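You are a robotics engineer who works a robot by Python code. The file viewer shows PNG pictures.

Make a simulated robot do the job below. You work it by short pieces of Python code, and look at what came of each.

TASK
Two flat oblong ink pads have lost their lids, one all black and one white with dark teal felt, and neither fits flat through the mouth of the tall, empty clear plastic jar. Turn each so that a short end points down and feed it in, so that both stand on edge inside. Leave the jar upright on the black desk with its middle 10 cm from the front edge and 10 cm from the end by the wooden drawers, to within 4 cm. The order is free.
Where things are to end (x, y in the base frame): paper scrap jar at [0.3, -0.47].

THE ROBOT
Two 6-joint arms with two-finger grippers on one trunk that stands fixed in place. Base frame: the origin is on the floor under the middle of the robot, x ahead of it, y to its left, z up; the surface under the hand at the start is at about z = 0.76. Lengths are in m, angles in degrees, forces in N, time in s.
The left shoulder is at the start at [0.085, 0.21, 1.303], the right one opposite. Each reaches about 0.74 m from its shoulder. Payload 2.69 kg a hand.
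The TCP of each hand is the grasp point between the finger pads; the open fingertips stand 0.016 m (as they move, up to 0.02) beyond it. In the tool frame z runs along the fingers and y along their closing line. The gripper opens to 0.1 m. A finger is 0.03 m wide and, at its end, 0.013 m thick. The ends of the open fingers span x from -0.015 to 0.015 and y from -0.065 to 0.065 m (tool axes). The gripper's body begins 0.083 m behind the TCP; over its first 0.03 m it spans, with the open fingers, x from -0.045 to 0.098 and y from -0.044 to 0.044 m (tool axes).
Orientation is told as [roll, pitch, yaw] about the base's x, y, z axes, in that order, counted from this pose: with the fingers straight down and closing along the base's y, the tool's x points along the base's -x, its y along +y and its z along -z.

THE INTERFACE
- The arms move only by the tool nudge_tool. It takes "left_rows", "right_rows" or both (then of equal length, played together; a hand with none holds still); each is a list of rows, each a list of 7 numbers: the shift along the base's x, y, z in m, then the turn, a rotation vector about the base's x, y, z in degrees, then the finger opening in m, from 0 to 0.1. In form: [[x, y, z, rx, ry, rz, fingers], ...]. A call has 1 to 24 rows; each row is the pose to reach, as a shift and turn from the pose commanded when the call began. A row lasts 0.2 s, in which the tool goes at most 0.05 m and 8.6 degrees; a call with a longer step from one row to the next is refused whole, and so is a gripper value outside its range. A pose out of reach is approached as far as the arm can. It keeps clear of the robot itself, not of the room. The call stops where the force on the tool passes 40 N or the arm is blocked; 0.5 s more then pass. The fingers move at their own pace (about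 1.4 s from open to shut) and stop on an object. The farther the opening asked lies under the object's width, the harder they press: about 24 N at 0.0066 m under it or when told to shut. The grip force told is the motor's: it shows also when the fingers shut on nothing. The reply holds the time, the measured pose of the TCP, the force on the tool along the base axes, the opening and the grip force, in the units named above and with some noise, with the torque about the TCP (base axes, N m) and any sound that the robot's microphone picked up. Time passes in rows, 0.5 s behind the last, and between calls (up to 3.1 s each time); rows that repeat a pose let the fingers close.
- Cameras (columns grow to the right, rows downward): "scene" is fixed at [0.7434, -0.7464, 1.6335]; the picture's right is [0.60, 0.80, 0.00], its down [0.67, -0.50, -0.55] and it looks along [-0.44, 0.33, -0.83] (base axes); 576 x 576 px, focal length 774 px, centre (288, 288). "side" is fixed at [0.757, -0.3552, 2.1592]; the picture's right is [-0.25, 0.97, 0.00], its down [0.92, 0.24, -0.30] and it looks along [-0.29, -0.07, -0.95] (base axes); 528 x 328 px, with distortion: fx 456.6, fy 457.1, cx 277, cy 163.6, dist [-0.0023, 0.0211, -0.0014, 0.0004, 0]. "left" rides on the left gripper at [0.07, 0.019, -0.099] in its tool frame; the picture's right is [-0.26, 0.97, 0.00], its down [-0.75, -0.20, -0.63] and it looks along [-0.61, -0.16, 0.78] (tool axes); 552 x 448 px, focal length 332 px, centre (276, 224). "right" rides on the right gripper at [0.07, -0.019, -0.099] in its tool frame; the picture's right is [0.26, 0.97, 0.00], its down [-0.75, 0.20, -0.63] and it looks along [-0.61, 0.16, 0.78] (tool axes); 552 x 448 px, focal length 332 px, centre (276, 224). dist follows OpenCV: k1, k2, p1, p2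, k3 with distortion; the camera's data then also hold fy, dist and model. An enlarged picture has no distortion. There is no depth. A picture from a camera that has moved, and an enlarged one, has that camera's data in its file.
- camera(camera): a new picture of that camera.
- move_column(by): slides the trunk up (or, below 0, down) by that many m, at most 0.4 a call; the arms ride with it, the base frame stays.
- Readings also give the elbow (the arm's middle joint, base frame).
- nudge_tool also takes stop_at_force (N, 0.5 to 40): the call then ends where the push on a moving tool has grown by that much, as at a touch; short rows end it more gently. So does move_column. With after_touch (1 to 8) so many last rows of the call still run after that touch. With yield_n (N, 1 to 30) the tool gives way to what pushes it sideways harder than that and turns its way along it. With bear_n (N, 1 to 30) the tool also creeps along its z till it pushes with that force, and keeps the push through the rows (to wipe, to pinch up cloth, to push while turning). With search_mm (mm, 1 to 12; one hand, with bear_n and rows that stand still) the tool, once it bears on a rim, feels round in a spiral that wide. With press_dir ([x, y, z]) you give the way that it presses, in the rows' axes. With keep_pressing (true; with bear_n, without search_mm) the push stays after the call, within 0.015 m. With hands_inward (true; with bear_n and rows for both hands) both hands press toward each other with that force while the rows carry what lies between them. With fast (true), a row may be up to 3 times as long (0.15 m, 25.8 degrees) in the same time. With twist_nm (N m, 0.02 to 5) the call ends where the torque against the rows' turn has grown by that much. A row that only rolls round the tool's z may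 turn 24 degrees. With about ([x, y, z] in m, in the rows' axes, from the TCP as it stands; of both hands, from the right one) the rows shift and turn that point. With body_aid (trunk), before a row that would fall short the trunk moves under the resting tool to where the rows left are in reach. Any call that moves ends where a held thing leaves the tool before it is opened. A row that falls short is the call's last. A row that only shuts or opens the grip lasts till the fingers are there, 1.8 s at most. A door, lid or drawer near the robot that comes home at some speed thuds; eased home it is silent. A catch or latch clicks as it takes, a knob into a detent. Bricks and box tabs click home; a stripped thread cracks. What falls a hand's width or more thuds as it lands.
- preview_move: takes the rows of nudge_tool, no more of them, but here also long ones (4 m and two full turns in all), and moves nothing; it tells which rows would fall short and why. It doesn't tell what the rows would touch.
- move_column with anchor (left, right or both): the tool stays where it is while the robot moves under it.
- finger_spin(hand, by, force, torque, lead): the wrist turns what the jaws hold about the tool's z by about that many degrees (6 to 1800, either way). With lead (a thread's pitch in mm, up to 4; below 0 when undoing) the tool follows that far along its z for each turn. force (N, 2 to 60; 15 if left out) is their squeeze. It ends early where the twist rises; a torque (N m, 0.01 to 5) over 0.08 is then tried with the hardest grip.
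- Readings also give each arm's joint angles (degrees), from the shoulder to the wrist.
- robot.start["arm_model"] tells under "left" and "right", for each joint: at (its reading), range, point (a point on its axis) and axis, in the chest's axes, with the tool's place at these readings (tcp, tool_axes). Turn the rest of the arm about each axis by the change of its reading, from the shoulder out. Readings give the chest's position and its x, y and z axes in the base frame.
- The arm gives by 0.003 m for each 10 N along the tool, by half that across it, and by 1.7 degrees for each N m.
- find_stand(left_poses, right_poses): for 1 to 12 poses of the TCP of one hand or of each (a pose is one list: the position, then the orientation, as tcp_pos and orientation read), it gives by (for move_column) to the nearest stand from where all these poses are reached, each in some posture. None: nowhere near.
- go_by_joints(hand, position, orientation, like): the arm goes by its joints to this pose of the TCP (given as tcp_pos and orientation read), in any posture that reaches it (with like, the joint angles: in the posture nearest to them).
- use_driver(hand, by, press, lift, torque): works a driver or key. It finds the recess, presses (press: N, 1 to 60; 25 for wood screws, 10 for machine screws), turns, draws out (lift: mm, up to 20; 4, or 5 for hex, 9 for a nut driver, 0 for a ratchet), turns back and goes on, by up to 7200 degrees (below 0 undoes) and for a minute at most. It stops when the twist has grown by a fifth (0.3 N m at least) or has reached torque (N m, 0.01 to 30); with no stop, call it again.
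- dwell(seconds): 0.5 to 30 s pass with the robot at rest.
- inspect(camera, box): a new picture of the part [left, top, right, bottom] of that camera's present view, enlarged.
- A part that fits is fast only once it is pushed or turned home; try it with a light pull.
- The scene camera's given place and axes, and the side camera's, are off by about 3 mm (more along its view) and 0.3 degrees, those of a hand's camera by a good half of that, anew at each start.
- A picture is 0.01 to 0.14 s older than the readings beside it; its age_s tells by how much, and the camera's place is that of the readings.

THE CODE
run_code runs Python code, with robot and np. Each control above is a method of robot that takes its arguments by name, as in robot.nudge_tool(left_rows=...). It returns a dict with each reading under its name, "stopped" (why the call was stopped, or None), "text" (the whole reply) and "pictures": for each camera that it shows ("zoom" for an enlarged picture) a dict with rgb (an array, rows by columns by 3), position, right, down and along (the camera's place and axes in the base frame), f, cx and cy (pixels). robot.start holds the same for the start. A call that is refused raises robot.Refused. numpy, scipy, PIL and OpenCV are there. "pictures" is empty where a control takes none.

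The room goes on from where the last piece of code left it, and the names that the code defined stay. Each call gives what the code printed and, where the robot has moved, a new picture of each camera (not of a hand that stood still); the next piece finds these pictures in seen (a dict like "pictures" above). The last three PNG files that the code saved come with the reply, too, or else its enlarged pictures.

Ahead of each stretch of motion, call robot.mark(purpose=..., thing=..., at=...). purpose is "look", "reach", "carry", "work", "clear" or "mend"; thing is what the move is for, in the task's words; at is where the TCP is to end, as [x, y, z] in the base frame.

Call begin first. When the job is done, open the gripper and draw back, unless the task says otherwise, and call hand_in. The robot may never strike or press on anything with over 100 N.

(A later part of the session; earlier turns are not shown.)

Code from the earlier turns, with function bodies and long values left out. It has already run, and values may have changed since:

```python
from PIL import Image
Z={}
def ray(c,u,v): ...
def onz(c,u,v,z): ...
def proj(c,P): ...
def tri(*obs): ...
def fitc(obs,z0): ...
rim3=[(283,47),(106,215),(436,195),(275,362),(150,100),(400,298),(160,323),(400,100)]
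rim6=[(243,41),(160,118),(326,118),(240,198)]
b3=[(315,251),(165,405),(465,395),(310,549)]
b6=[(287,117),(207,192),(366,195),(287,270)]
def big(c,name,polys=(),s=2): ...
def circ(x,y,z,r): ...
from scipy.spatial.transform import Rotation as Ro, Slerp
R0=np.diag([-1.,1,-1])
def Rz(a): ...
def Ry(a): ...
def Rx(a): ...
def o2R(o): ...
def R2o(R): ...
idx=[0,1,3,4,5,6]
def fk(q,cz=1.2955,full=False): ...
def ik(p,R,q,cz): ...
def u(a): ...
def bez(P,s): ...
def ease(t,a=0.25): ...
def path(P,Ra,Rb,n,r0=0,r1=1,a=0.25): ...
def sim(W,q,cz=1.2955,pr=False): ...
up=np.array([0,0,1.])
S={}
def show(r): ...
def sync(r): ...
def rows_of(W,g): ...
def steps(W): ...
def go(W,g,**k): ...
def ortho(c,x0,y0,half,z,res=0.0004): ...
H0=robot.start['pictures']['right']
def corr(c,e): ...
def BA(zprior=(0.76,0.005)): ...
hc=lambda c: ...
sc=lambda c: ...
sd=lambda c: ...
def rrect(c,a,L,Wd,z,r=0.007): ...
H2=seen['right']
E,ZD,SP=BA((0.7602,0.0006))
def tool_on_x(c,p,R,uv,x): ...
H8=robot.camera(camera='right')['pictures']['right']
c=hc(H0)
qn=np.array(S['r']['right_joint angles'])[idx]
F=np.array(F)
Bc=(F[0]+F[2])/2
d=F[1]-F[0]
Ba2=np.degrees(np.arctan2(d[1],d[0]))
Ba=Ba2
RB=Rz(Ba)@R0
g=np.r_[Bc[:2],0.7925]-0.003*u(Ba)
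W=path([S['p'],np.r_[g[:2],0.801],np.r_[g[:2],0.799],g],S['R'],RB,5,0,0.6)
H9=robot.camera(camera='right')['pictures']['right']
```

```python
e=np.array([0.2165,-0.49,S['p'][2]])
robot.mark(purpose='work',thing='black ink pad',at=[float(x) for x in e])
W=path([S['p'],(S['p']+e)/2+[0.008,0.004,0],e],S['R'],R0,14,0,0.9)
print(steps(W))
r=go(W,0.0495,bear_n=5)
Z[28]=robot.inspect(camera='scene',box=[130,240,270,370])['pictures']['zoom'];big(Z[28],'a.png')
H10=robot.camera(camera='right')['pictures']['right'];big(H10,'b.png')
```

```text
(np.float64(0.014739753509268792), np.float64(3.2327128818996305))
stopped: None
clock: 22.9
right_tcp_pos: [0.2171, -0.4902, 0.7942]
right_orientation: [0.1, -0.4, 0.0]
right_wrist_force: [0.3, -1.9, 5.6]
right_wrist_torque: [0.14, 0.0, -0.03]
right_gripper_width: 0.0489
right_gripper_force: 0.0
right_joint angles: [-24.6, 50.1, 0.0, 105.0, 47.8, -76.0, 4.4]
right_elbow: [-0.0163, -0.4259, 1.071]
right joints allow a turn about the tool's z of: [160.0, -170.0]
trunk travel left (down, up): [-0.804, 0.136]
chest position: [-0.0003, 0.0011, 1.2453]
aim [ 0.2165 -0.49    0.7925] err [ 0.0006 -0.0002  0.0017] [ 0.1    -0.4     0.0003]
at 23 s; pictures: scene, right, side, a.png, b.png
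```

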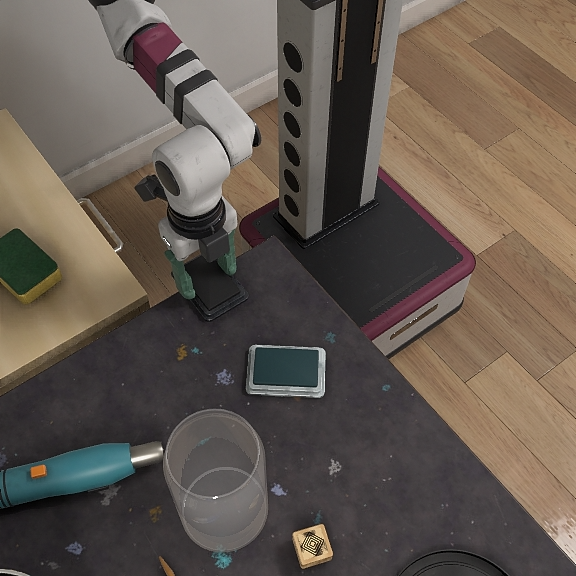

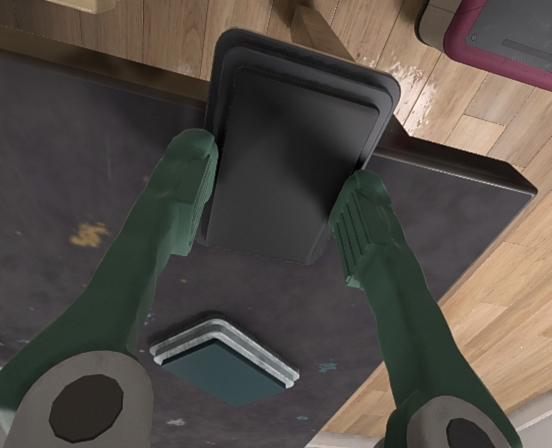

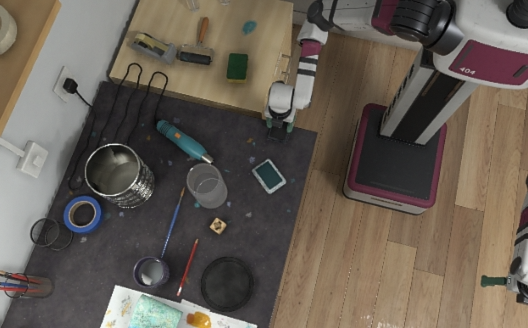

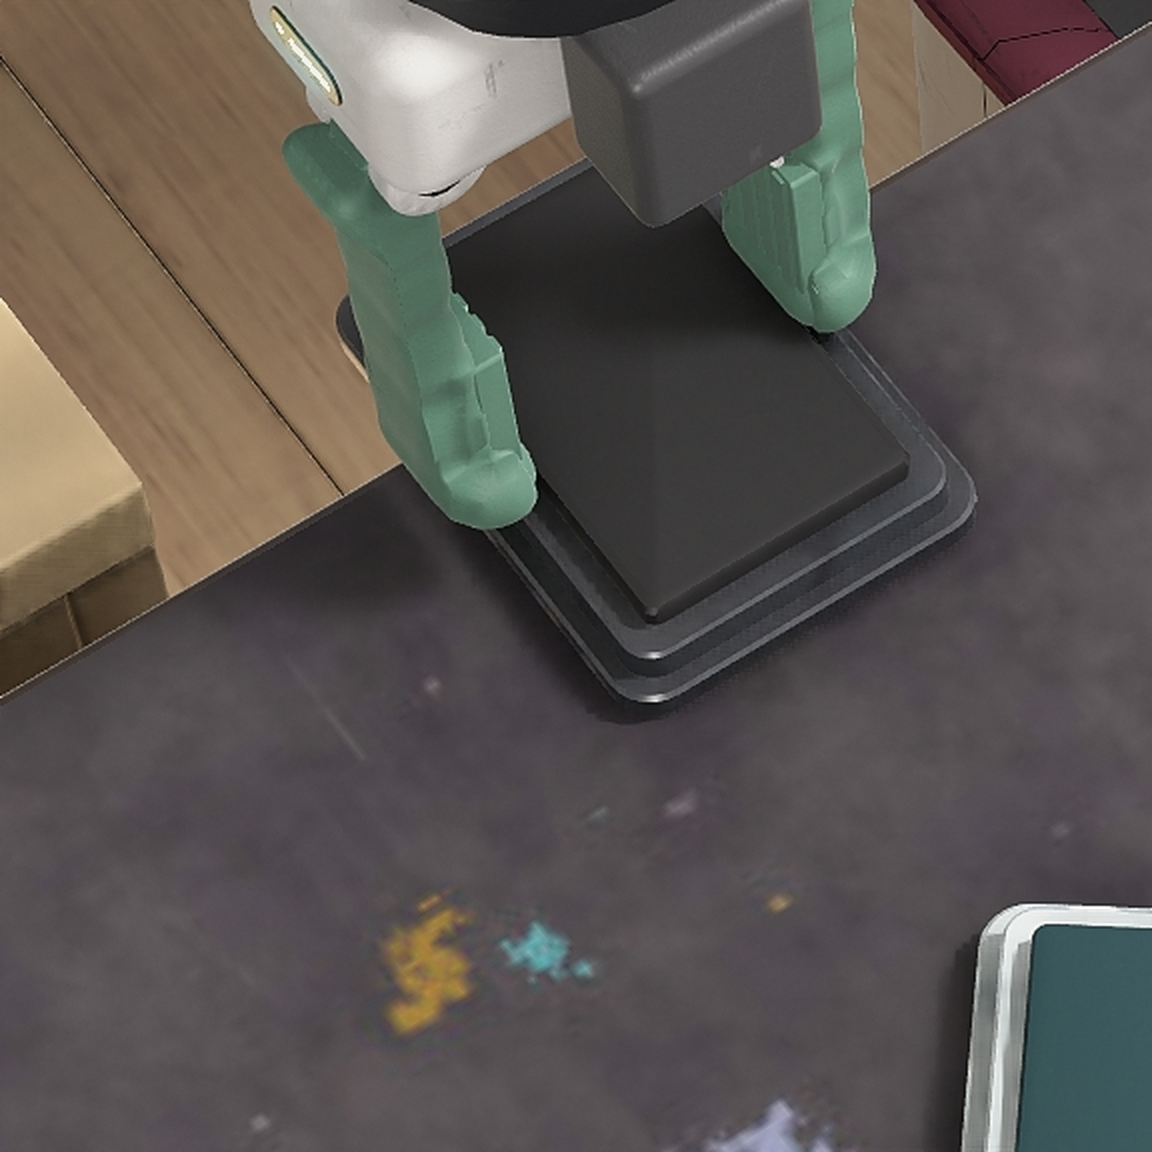

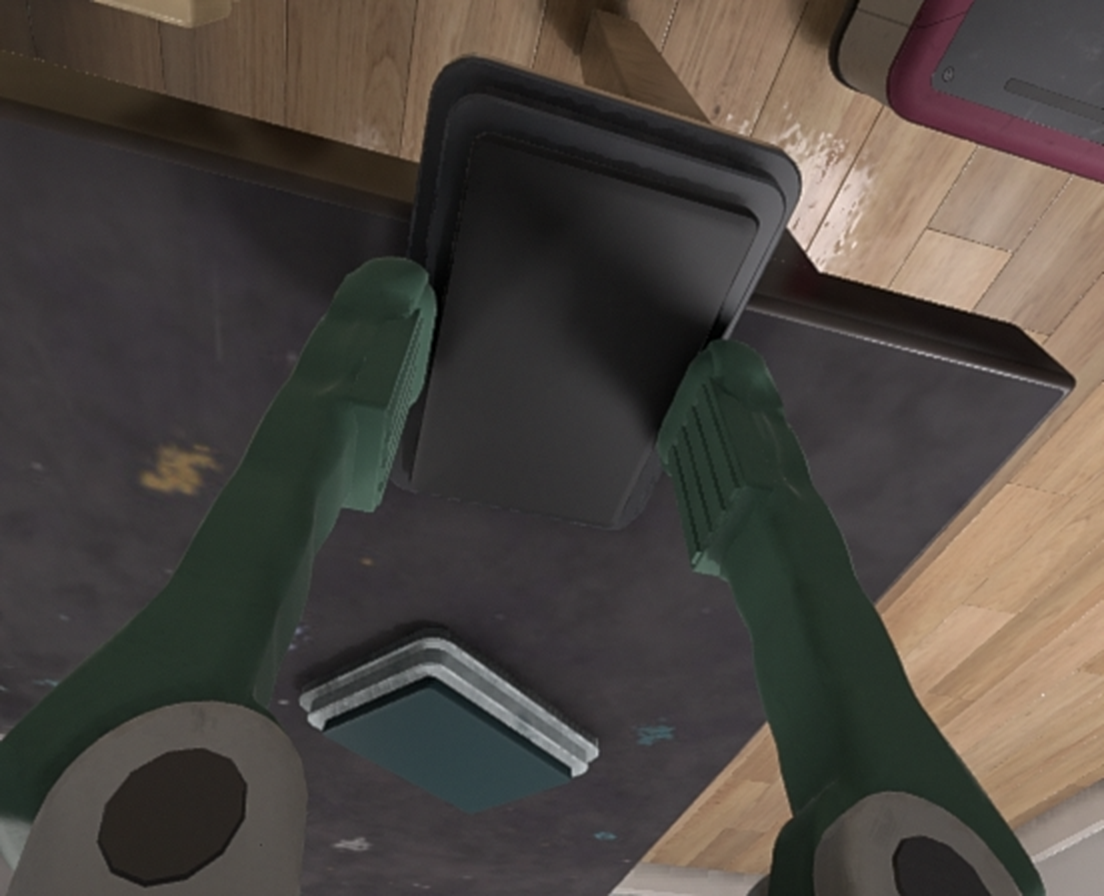

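```python
sync(S['r'])
c=hc(H10)
Fh=np.array([onz(c,a/2,b/2,0.775) for a,b in [(479,138),(755,219),(617,526),(413,485)]]);print(Fh,Fh.mean(0))
print('edge',[onz(c,a/2,b/2,ZD-0.001) for a,b in [(0,102),(410,214),(750,305),(1060,386)]])
Bc=Fh.mean(0);d=(Fh[2]+Fh[3]-Fh[0]-Fh[1]);Ba=np.degrees(np.arctan2(d[1],d[0]));print(Ba)
assert abs(Ba)<2 and abs(Bc[0]-0.221)<0.003
g=np.array([0.1805,Bc[1],0.761]);RB=Rz(Ba)@R0
robot.mark(purpose='reach',thing='black ink pad',at=[float(x) for x in g])
p=S['p']
def mix(a,z):return (np.r_[(p+a*(g-p))[:2],z],RB)
W=[mix(0,0.800),mix(0.04,0.806),mix(0.3,0.808),mix(0.65,0.808),mix(0.92,0.805),mix(1,0.799),mix(1,0.790),mix(1,0.780),mix(1,0.770),mix(1,0.764)]
r=go(W,[0.0495]+[0.086]*9)
Z[29]=robot.inspect(camera='scene',box=[135,215,265,345])['pictures']['zoom'];big(Z[29],'a.png')
H11=robot.camera(camera='right')['pictures']['right'];big(H11,'b.png')
```

```text
[[ 0.1827 -0.5148  0.775 ]
 [ 0.1833 -0.4656  0.775 ]
 [ 0.2625 -0.4645  0.775 ]
 [ 0.2619 -0.5153  0.775 ]] [ 0.2226 -0.4901  0.775 ]
edge [array([ 0.2032, -0.5992,  0.7594]), array([ 0.2044, -0.5259,  0.7594]), array([ 0.2051, -0.4522,  0.7594]), array([ 0.2055, -0.3722,  0.7594])]
0.21628324108630761
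stopped: None
clock: 25.1
right_tcp_pos: [0.1787, -0.4879, 0.7634]
right_orientation: [-0.1, 0.4, 0.0]
right_wrist_force: [0.0, 0.0, -0.1]
right_wrist_torque: [-0.01, 0.01, 0.0]
right_gripper_width: 0.0857
right_gripper_force: 0.1
right_joint angles: [-28.5, 45.6, 0.0, 101.5, 44.3, -71.3, 0.0]
right_elbow: [-0.0356, -0.4133, 1.063]
right joints allow a turn about the tool's z of: [170.0, -170.0]
trunk travel left (down, up): [-0.804, 0.136]
chest position: [0.0006, -0.0001, 1.2458]
aim [ 0.1805 -0.4901  0.764 ] err [-0.0018  0.0022 -0.0006] [-0.1008  0.3998 -0.2159]
at 25 s; pictures: scene, right, side, a.png, b.png
```

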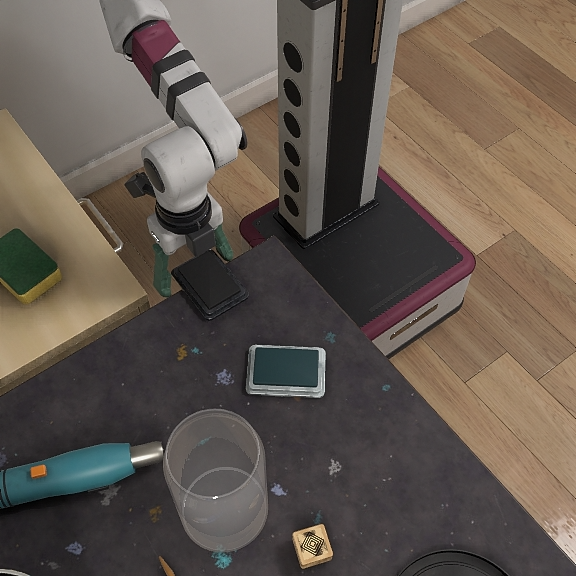

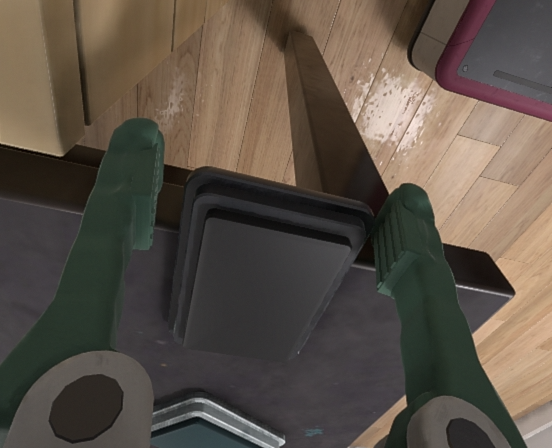

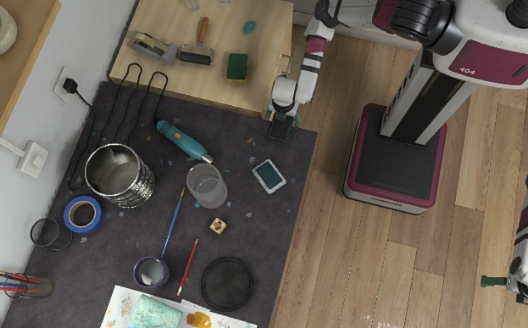

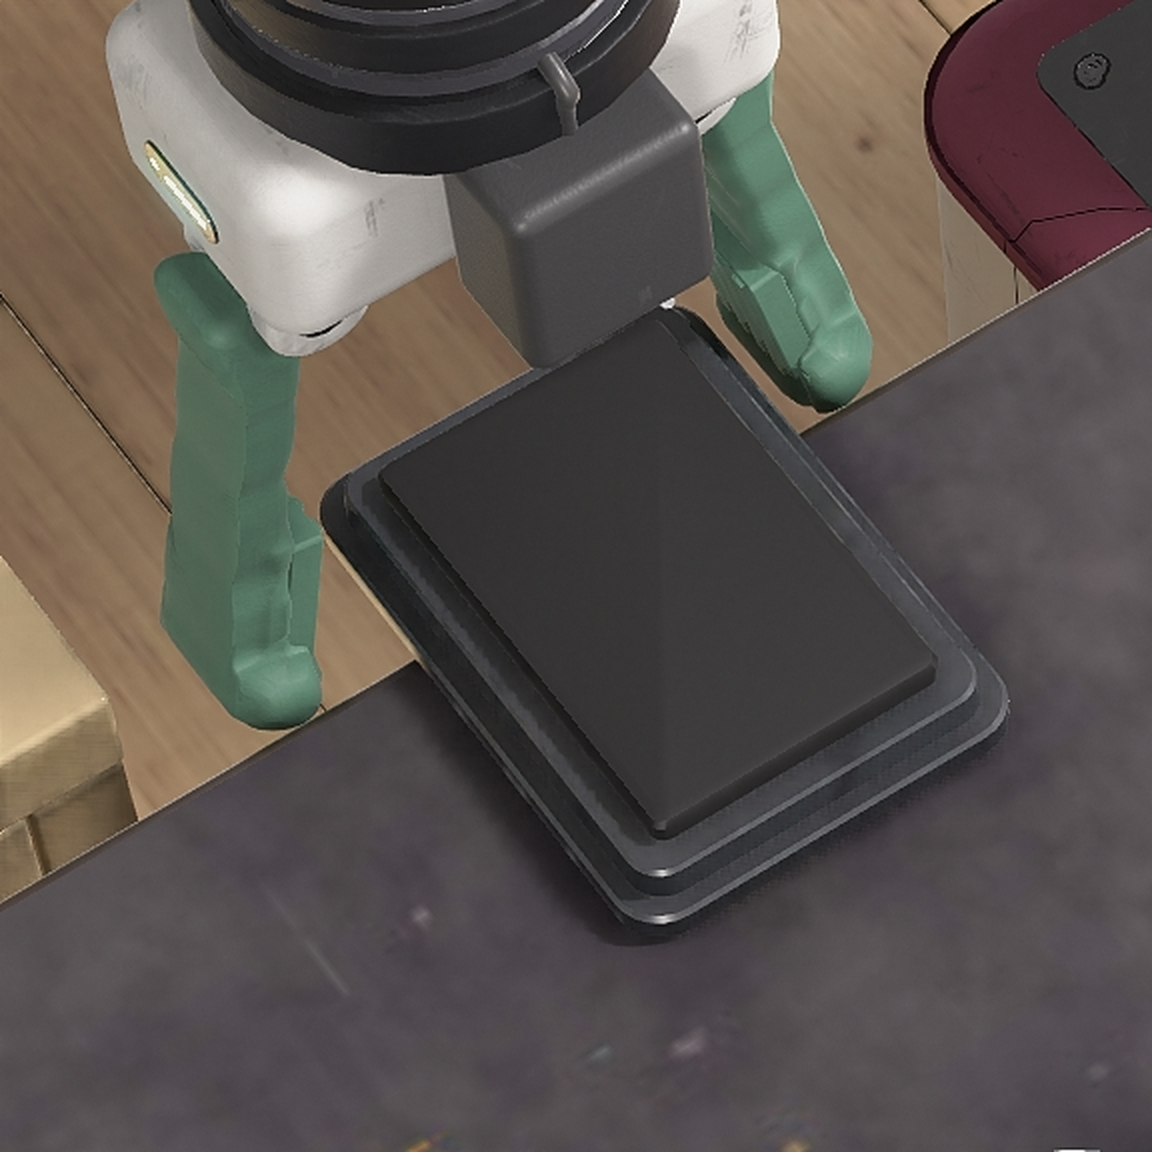

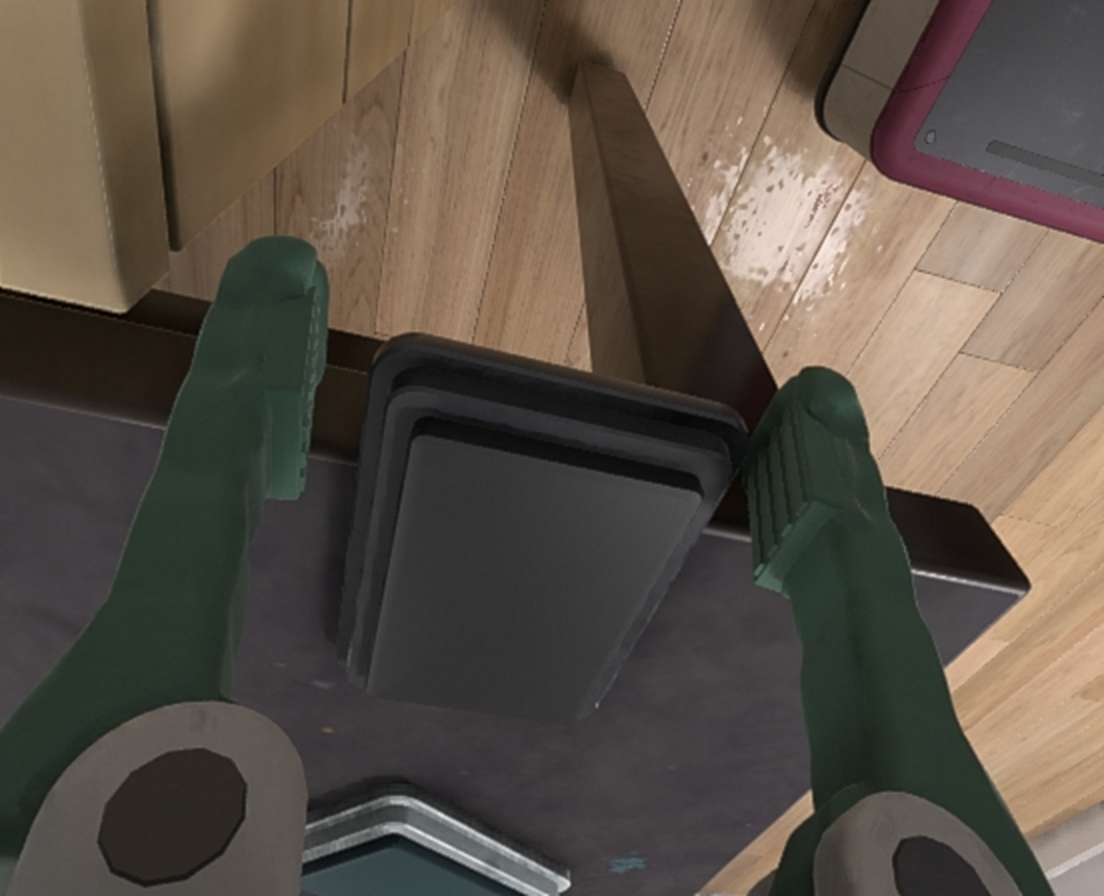

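```python
g=S['p']+[0.0042,-0.0012,-0.003]
W=[((S['p']+g)/2,RB),(g,RB),(g,RB),(g,RB)]
r=go(W,[0.080,0.074,0.069,0.0645])
Z[30]=robot.inspect(camera='scene',box=[135,215,265,345])['pictures']['zoom'];big(Z[30],'a.png')
H12=robot.camera(camera='right')['pictures']['right'];big(H12,'b.png')
```

```text
stopped: None
clock: 26.9
right_tcp_pos: [0.1833, -0.4894, 0.7601]
right_orientation: [-0.1, 0.4, 0.0]
right_wrist_force: [-0.6, 0.2, 1.8]
right_mean force: [0.05, 0.09, 0.27]
right_wrist_torque: [-0.04, -0.02, 0.0]
right_gripper_width: 0.0705
right_gripper_force: 13.5
right_joint angles: [-27.2, 45.1, 0.0, 100.2, 44.0, -71.7, -0.7]
right_elbow: [-0.0324, -0.4129, 1.0598]
right joints allow a turn about the tool's z of: [170.0, -170.0]
trunk travel left (down, up): [-0.804, 0.136]
chest position: [0.0005, 0.0, 1.2458]
aim [ 0.1847 -0.4913  0.761 ] err [-0.0014  0.0019 -0.0009] [-0.1008  0.3998 -0.2159]
at 27 s; pictures: scene, right, side, a.png, b.png
```

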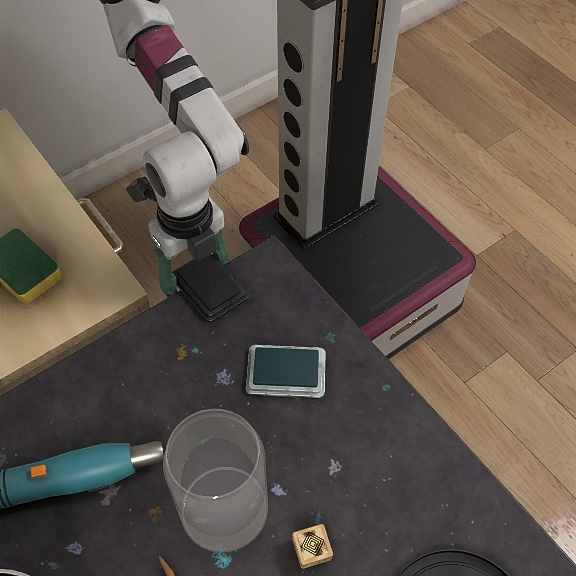

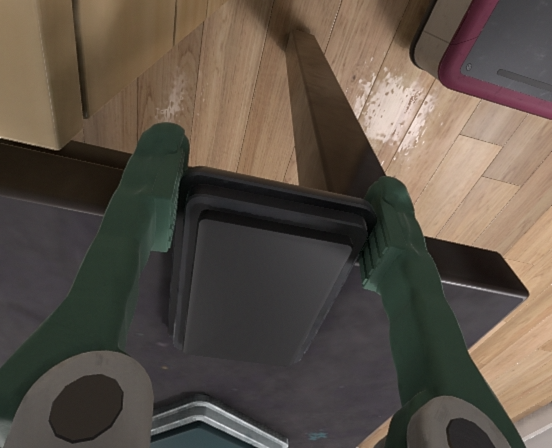

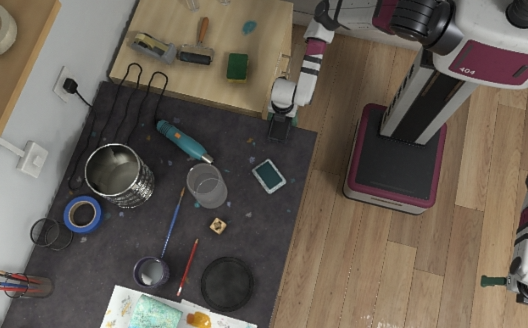

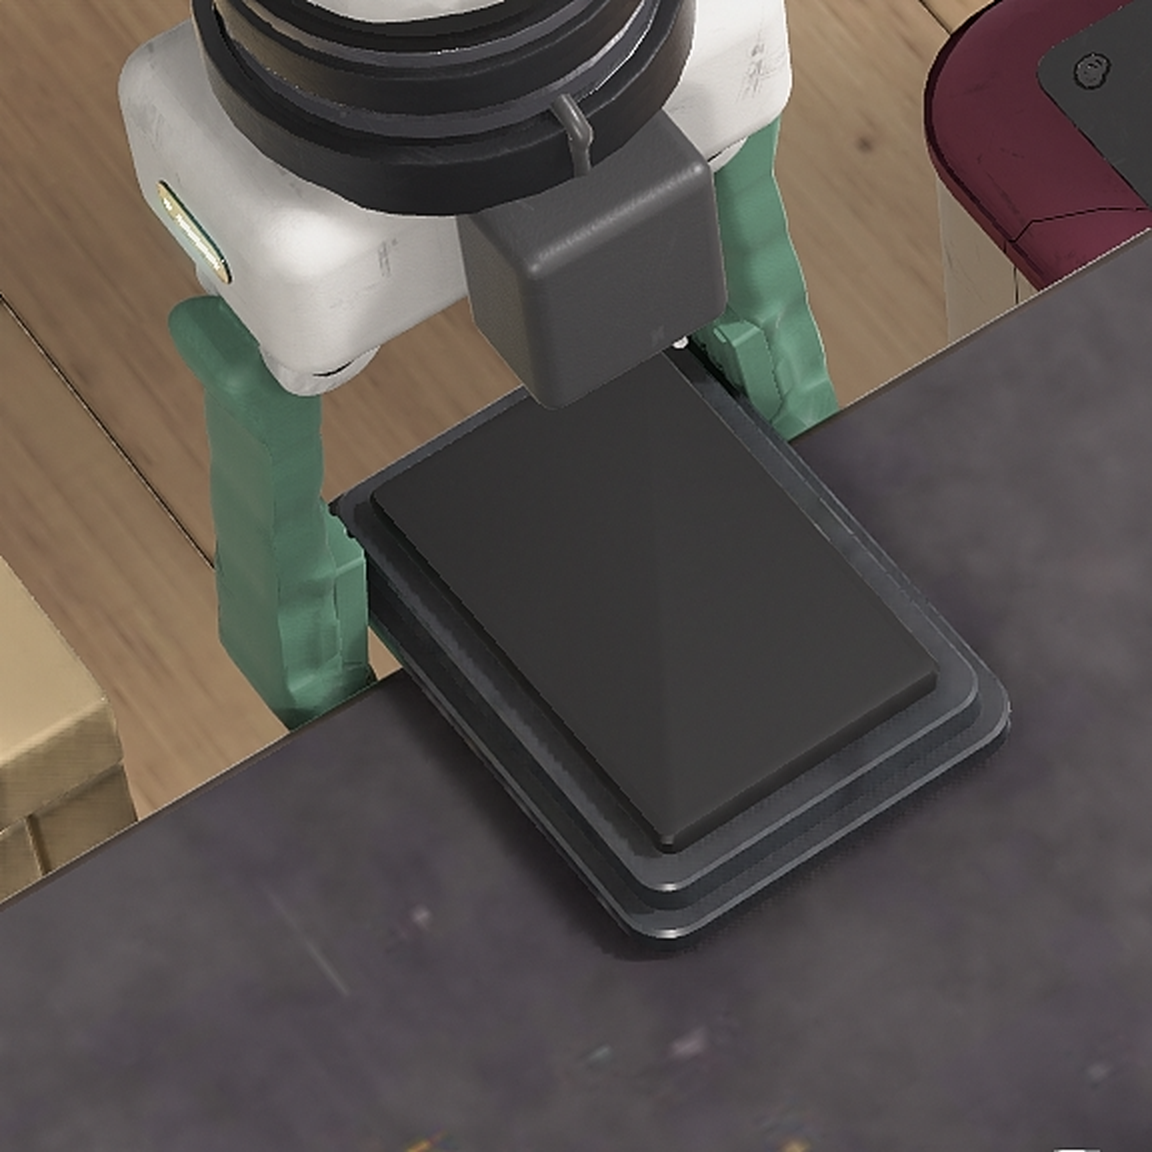

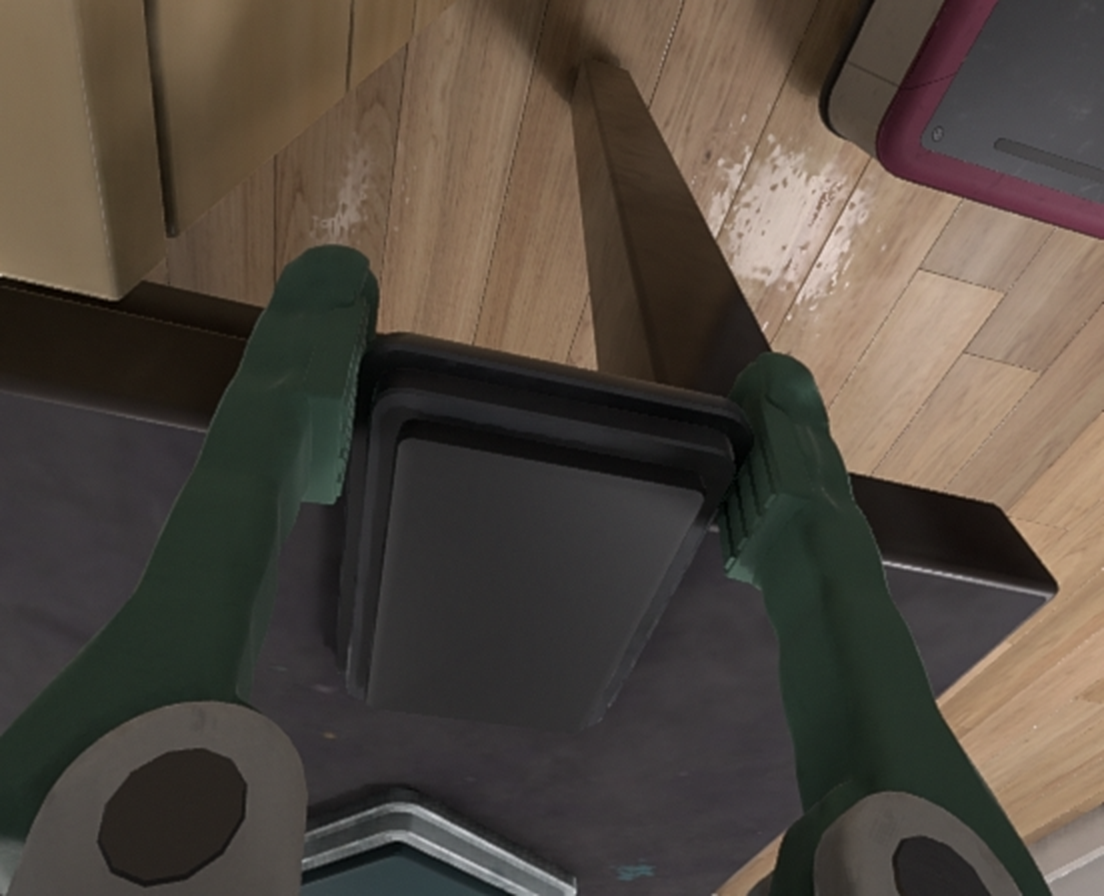

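```python
a=fitc([(sc(Z[3]),rim3),(sd(Z[6]),rim6)],0.9);b=fitc([(sc(Z[3]),b3),(sd(Z[6]),b6)],0.76);print(a,b)
J=a[0][:2];ZR=a[0][2]
robot.mark(purpose='carry',thing='black ink pad',at=[float(J[0]),float(J[1]),0.955])
p=S['p'].copy()
W=[(p+np.array(d),RB) for d in [(0,0,0.004),(0,0,0.013),(0,0,0.026),(0.008,0,0.040),(0.022,-0.002,0.052),(0.034,-0.004,0.060),(0.038,-0.005,0.063)]]
r=go(W,0.0645)
H13=robot.camera(camera='right')['pictures']['right'];big(H13,'b.png')
gm=lambda a:(255*(a/255.)**0.6).astype('u1')
Image.fromarray(np.hstack([gm(H12['rgb'][140:390,150:400]),gm(H13['rgb'][140:390,150:400])])).resize((1500,750),Image.LANCZOS).save('a.png')
```

```text
(array([ 0.4856, -0.6446,  0.9352,  0.045 ]), np.float64(0.0006789614807426736)) (array([ 0.4864, -0.6446,  0.7635,  0.0489]), np.float64(0.0005111751532343584))
stopped: None
clock: 28.7
right_tcp_pos: [0.2202, -0.4947, 0.8226]
right_orientation: [-0.1, 0.5, 0.0]
right_wrist_force: [0.6, 0.7, 0.0]
right_wrist_torque: [0.0, 0.05, -0.01]
right_gripper_width: 0.0705
right_gripper_force: 13.6
right_joint angles: [-26.0, 56.9, 0.0, 108.9, 53.2, -76.4, 8.4]
right_elbow: [-0.0127, -0.4513, 1.0984]
right joints allow a turn about the tool's z of: [160.0, -180.0]
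trunk travel left (down, up): [-0.804, 0.136]
chest position: [0.0005, -0.0002, 1.2458]
aim [ 0.2227 -0.4963  0.824 ] err [-0.0025  0.0016 -0.0014] [-0.1009  0.4998 -0.2158]
at 29 s; pictures: scene, right, side, b.png, a.png
```

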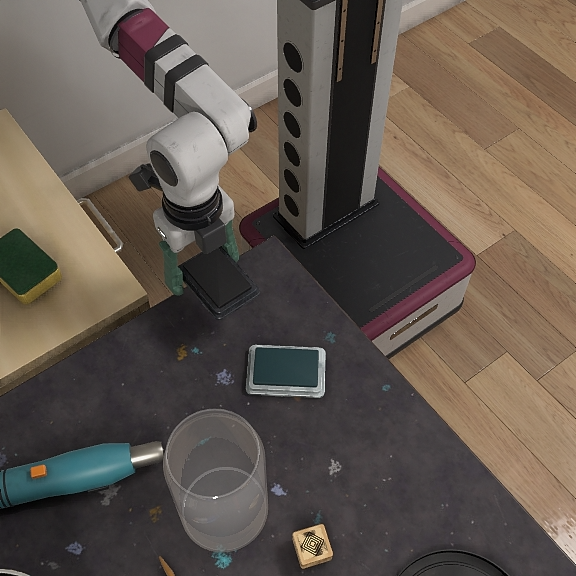

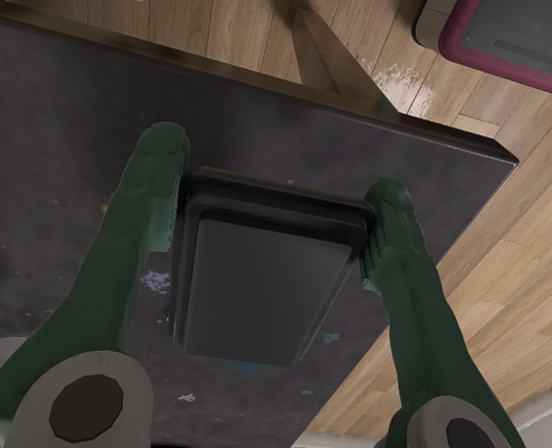

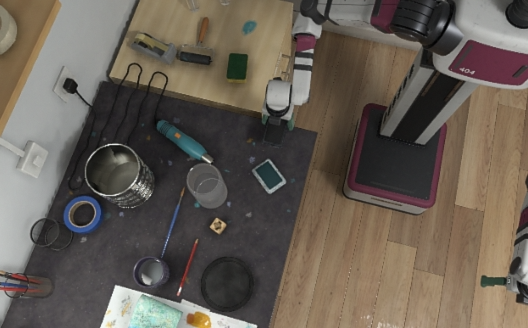

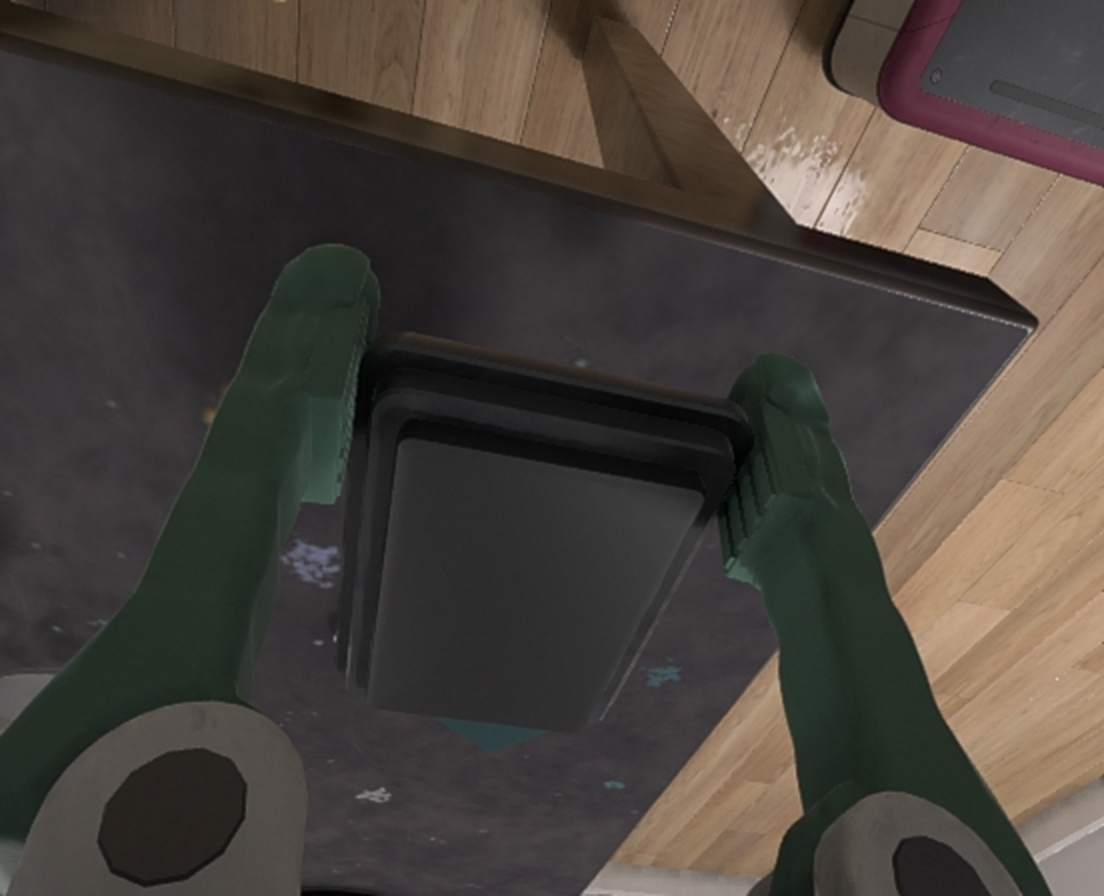

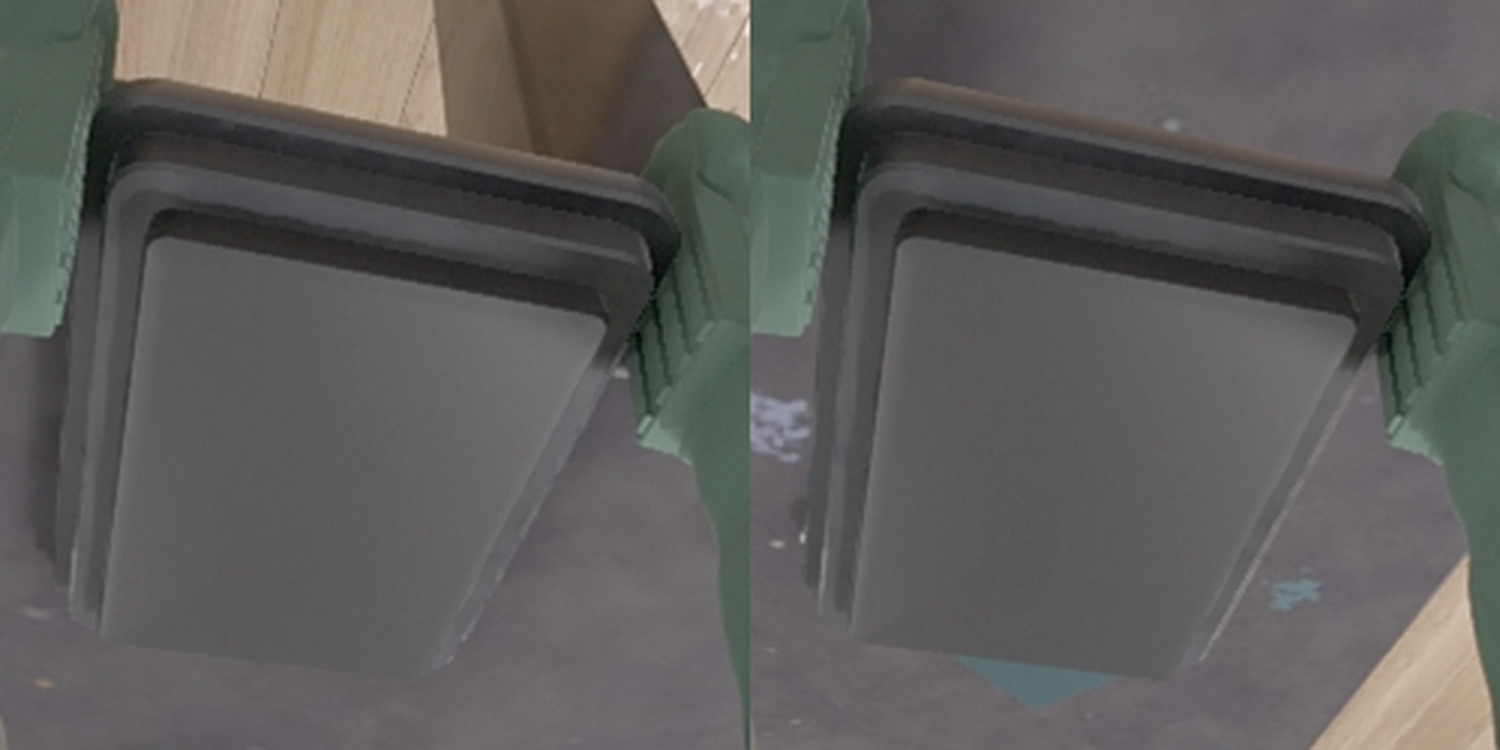

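```python
sync(S['r']);qn=np.array(S['r']['right_joint angles'])[idx]
h=-54;RU=Rz(h+180)@Ry(90)@R0
padpts=np.array([[x,y,z] for x in(0.01,-0.04,-0.088) for y in(-.035,0,.035) for z in(-.015,0)]+[[x,y,.02] for x in(-.015,.015) for y in(-.055,.055)])
def clear(W,pts=padpts):
    m=9;mz=9
    for p,R in W:
        X=pts@R.T+p;dr=np.maximum(np.hypot(*(X[:,:2]-J).T)-0.049,0);dz=np.maximum(X[:,2]-ZR,0)
        m=min(m,np.hypot(dr,dz).min());mz=min(mz,X[:,2].min())
    return round(m,4),round(mz,4)
A=np.r_[J,1.043]-0.006*u(h)
Wc=path([S['p'],S['p']+[0.06,-0.01,0.12],np.array([0.41,-0.59,1.07]),A],S['R'],RU,22,0,1,0.18)
print(steps(Wc),clear(Wc));q=sim(Wc,qn,1.246)
for d,z in((-0.006,0.954),(0.015,0.954),(-0.015,0.90)):
    print(d,z,*ik(np.r_[J,z]+d*u(h),RU,q,1.246))
print(robot.preview_move(right_rows=rows_of(Wc,0.0645))['text'])
```

```text
(np.float64(0.024819956553125924), np.float64(7.888846699450404)) (np.float64(0.0198), np.float64(0.8042))
  end [  7.  44.  68. -56. -41. -76.] maxstep [ 5.  3.  5. 11.  9. 11.] min|q5| 41.0 minelb 68.0 maxq6 83.0 err 6.0
-0.006 0.954 [ 11.4928  38.7061  43.3035 -86.6776 -36.235  -44.117 ] 1.5239779951707541e-13
0.015 0.954 [ 16.8067  40.3873  33.0284 -94.9514 -33.7345 -34.7006] 4.701775989827281e-13
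-0.015 0.9 [  17.1236   35.8715   24.051  -107.7026  -39.3113  -21.6862] 4.013719275344694e-13
right hand would fall short: row 8, 9, 10 (row 8: joint 5 at its end (1 is at the shoulder); short by 0.02 m and 6.0 degrees; another posture of the arm reaches the last pose; with body_aid the robot looks for a place from which the rows are in reach)
at 29 s; pictures: scene, side
```

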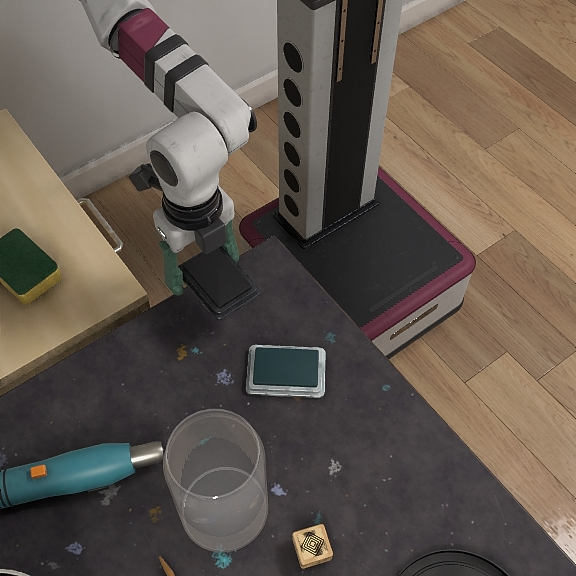

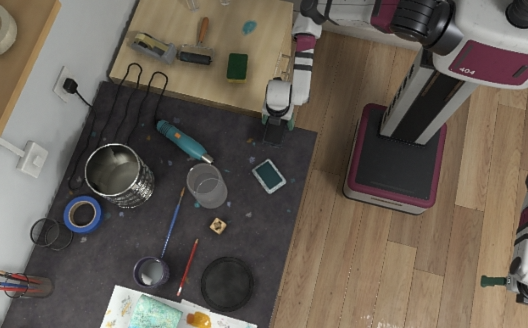

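```python
def rbez(Ra,Rm,Rb,s):
    f=lambda A,B:A@Ro.from_rotvec(s*Ro.from_matrix(A.T@B).as_rotvec()).as_matrix()
    return f(f(Ra,Rm),f(Rm,Rb))
def path2(P,Ra,Rb,bend,n,r0=0,r1=1,a=0.2):
    Rm=Ro.from_rotvec(bend,degrees=True).as_matrix()@Slerp([0,1],Ro.from_matrix([Ra,Rb]))(0.5).as_matrix()
    return [(bez(P,ease(i/n,a)),rbez(Ra,Rm,Rb,float(ease((i/n-r0)/(r1-r0),a)))) for i in range(1,n+1)]
def sim2(W,q,cz=1.246):
    Q=[q];E=[]
    for p,R in W:
        q,e=ik(p,R,q,cz);Q.append(q);E.append(e)
    Q=np.array(Q);print('  min',Q.min(0).round(0),'max',Q.max(0).round(0),'step',np.abs(np.diff(Q,axis=0)).max(0).round(0),'err',round(max(E),1));return q
ax=np.cross(-up,u(-45))
for b in (20,35,50):
    W=path2([S['p'],S['p']+[0.06,-0.02,0.11],np.array([0.41,-0.59,1.07]),A],S['R'],RU,ax*b,22,0,1,0.18)
    print(b,steps(W),clear(W));sim2(W,qn)
    if b==35:Wc=W
print(robot.preview_move(right_rows=rows_of(Wc,0.0645))['text'])
```

```text
20 (np.float64(0.024779362271652304), np.float64(8.393165724790443)) (np.float64(0.0176), np.float64(0.8038))
  min [ -26.   33.   68.  -56. -111.  -77.] max [  7.  57. 117.  53. -41.   9.] step [ 4.  4.  5. 11.  8. 10.] err 0.0
35 (np.float64(0.024779362271652304), np.float64(8.932496789941975)) (np.float64(0.0164), np.float64(0.8036))
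  min [ -26.   30.   68.  -56. -108.  -76.] max [  7.  57. 118.  53. -41.  10.] step [ 4.  5.  4. 12.  8. 10.] err 0.0
50 (np.float64(0.024779362271652304), np.float64(9.584283600872867)) (np.float64(0.0139), np.float64(0.8034))
  min [ -26.   27.   68.  -57. -105.  -76.] max [  7.  57. 118.  53. -41.  11.] step [ 4.  7.  4. 14.  9.  9.] err 0.0
every row is in reach
at 29 s; pictures: scene, side
```

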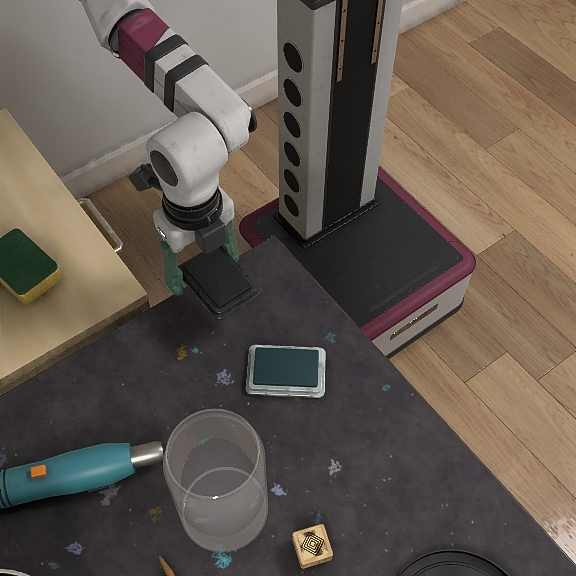

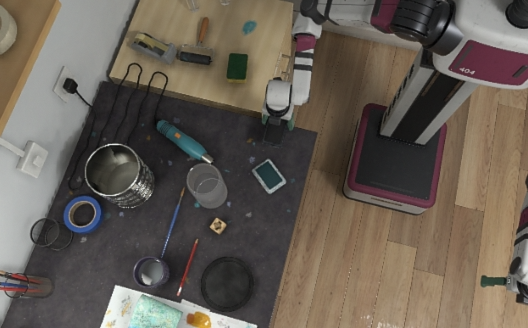

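```python
Wc=path2([S['p'],S['p']+[0.06,-0.02,0.11],np.array([0.42,-0.59,1.10]),A],S['R'],RU,ax*30,23,0,1,0.18)
print(steps(Wc),clear(Wc));sim2(Wc,qn)
t=robot.preview_move(right_rows=rows_of(Wc,0.0645))['text'];print(t)
assert t.startswith('every row')
r=go(Wc,0.0645)
H14=robot.camera(camera='right')['pictures']['right']
pl=[circ(*J,ZR,0.045),circ(*J,ZD+0.002,0.049)]
big(hc(H14),'b.png',pl)
Z[31]=robot.inspect(camera='scene',box=[120,370,310,560])['pictures']['zoom'];big(sc(Z[31]),'a.png',pl)
Z[32]=robot.inspect(camera='side',box=[150,140,260,215])['pictures']['zoom'];big(sd(Z[32]),'c.png',pl)
```

```text
(np.float64(0.025196455906198175), np.float64(8.368890084862997)) (np.float64(0.0198), np.float64(0.8035))
  min [ -26.   32.   68.  -56. -110.  -76.] max [  7.  57. 118.  53. -41.   9.] step [ 4.  5.  4. 11.  8. 10.] err 0.0
every row is in reach
stopped: None
clock: 33.5
right_tcp_pos: [0.484, -0.6412, 1.0421]
right_orientation: [42.0, 89.7, 167.7]
right_wrist_force: [-0.2, -0.5, -0.7]
right_wrist_torque: [0.0, -0.02, 0.0]
right_gripper_width: 0.0705
right_gripper_force: 13.9
right_joint angles: [7.6, 43.9, 0.0, 67.3, -55.8, -41.5, -76.7]
right_elbow: [0.1346, -0.4114, 1.0452]
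right joints allow a turn about the tool's z of: [250.0, -90.0]
trunk travel left (down, up): [-0.804, 0.136]
chest position: [0.0007, -0.0002, 1.2458]
aim [ 0.4821 -0.6398  1.043 ] err [ 0.0019 -0.0014 -0.0009] [ 0.0631  0.2933 -0.3   ]
at 34 s; pictures: scene, right, side, b.png, a.png, c.png
```

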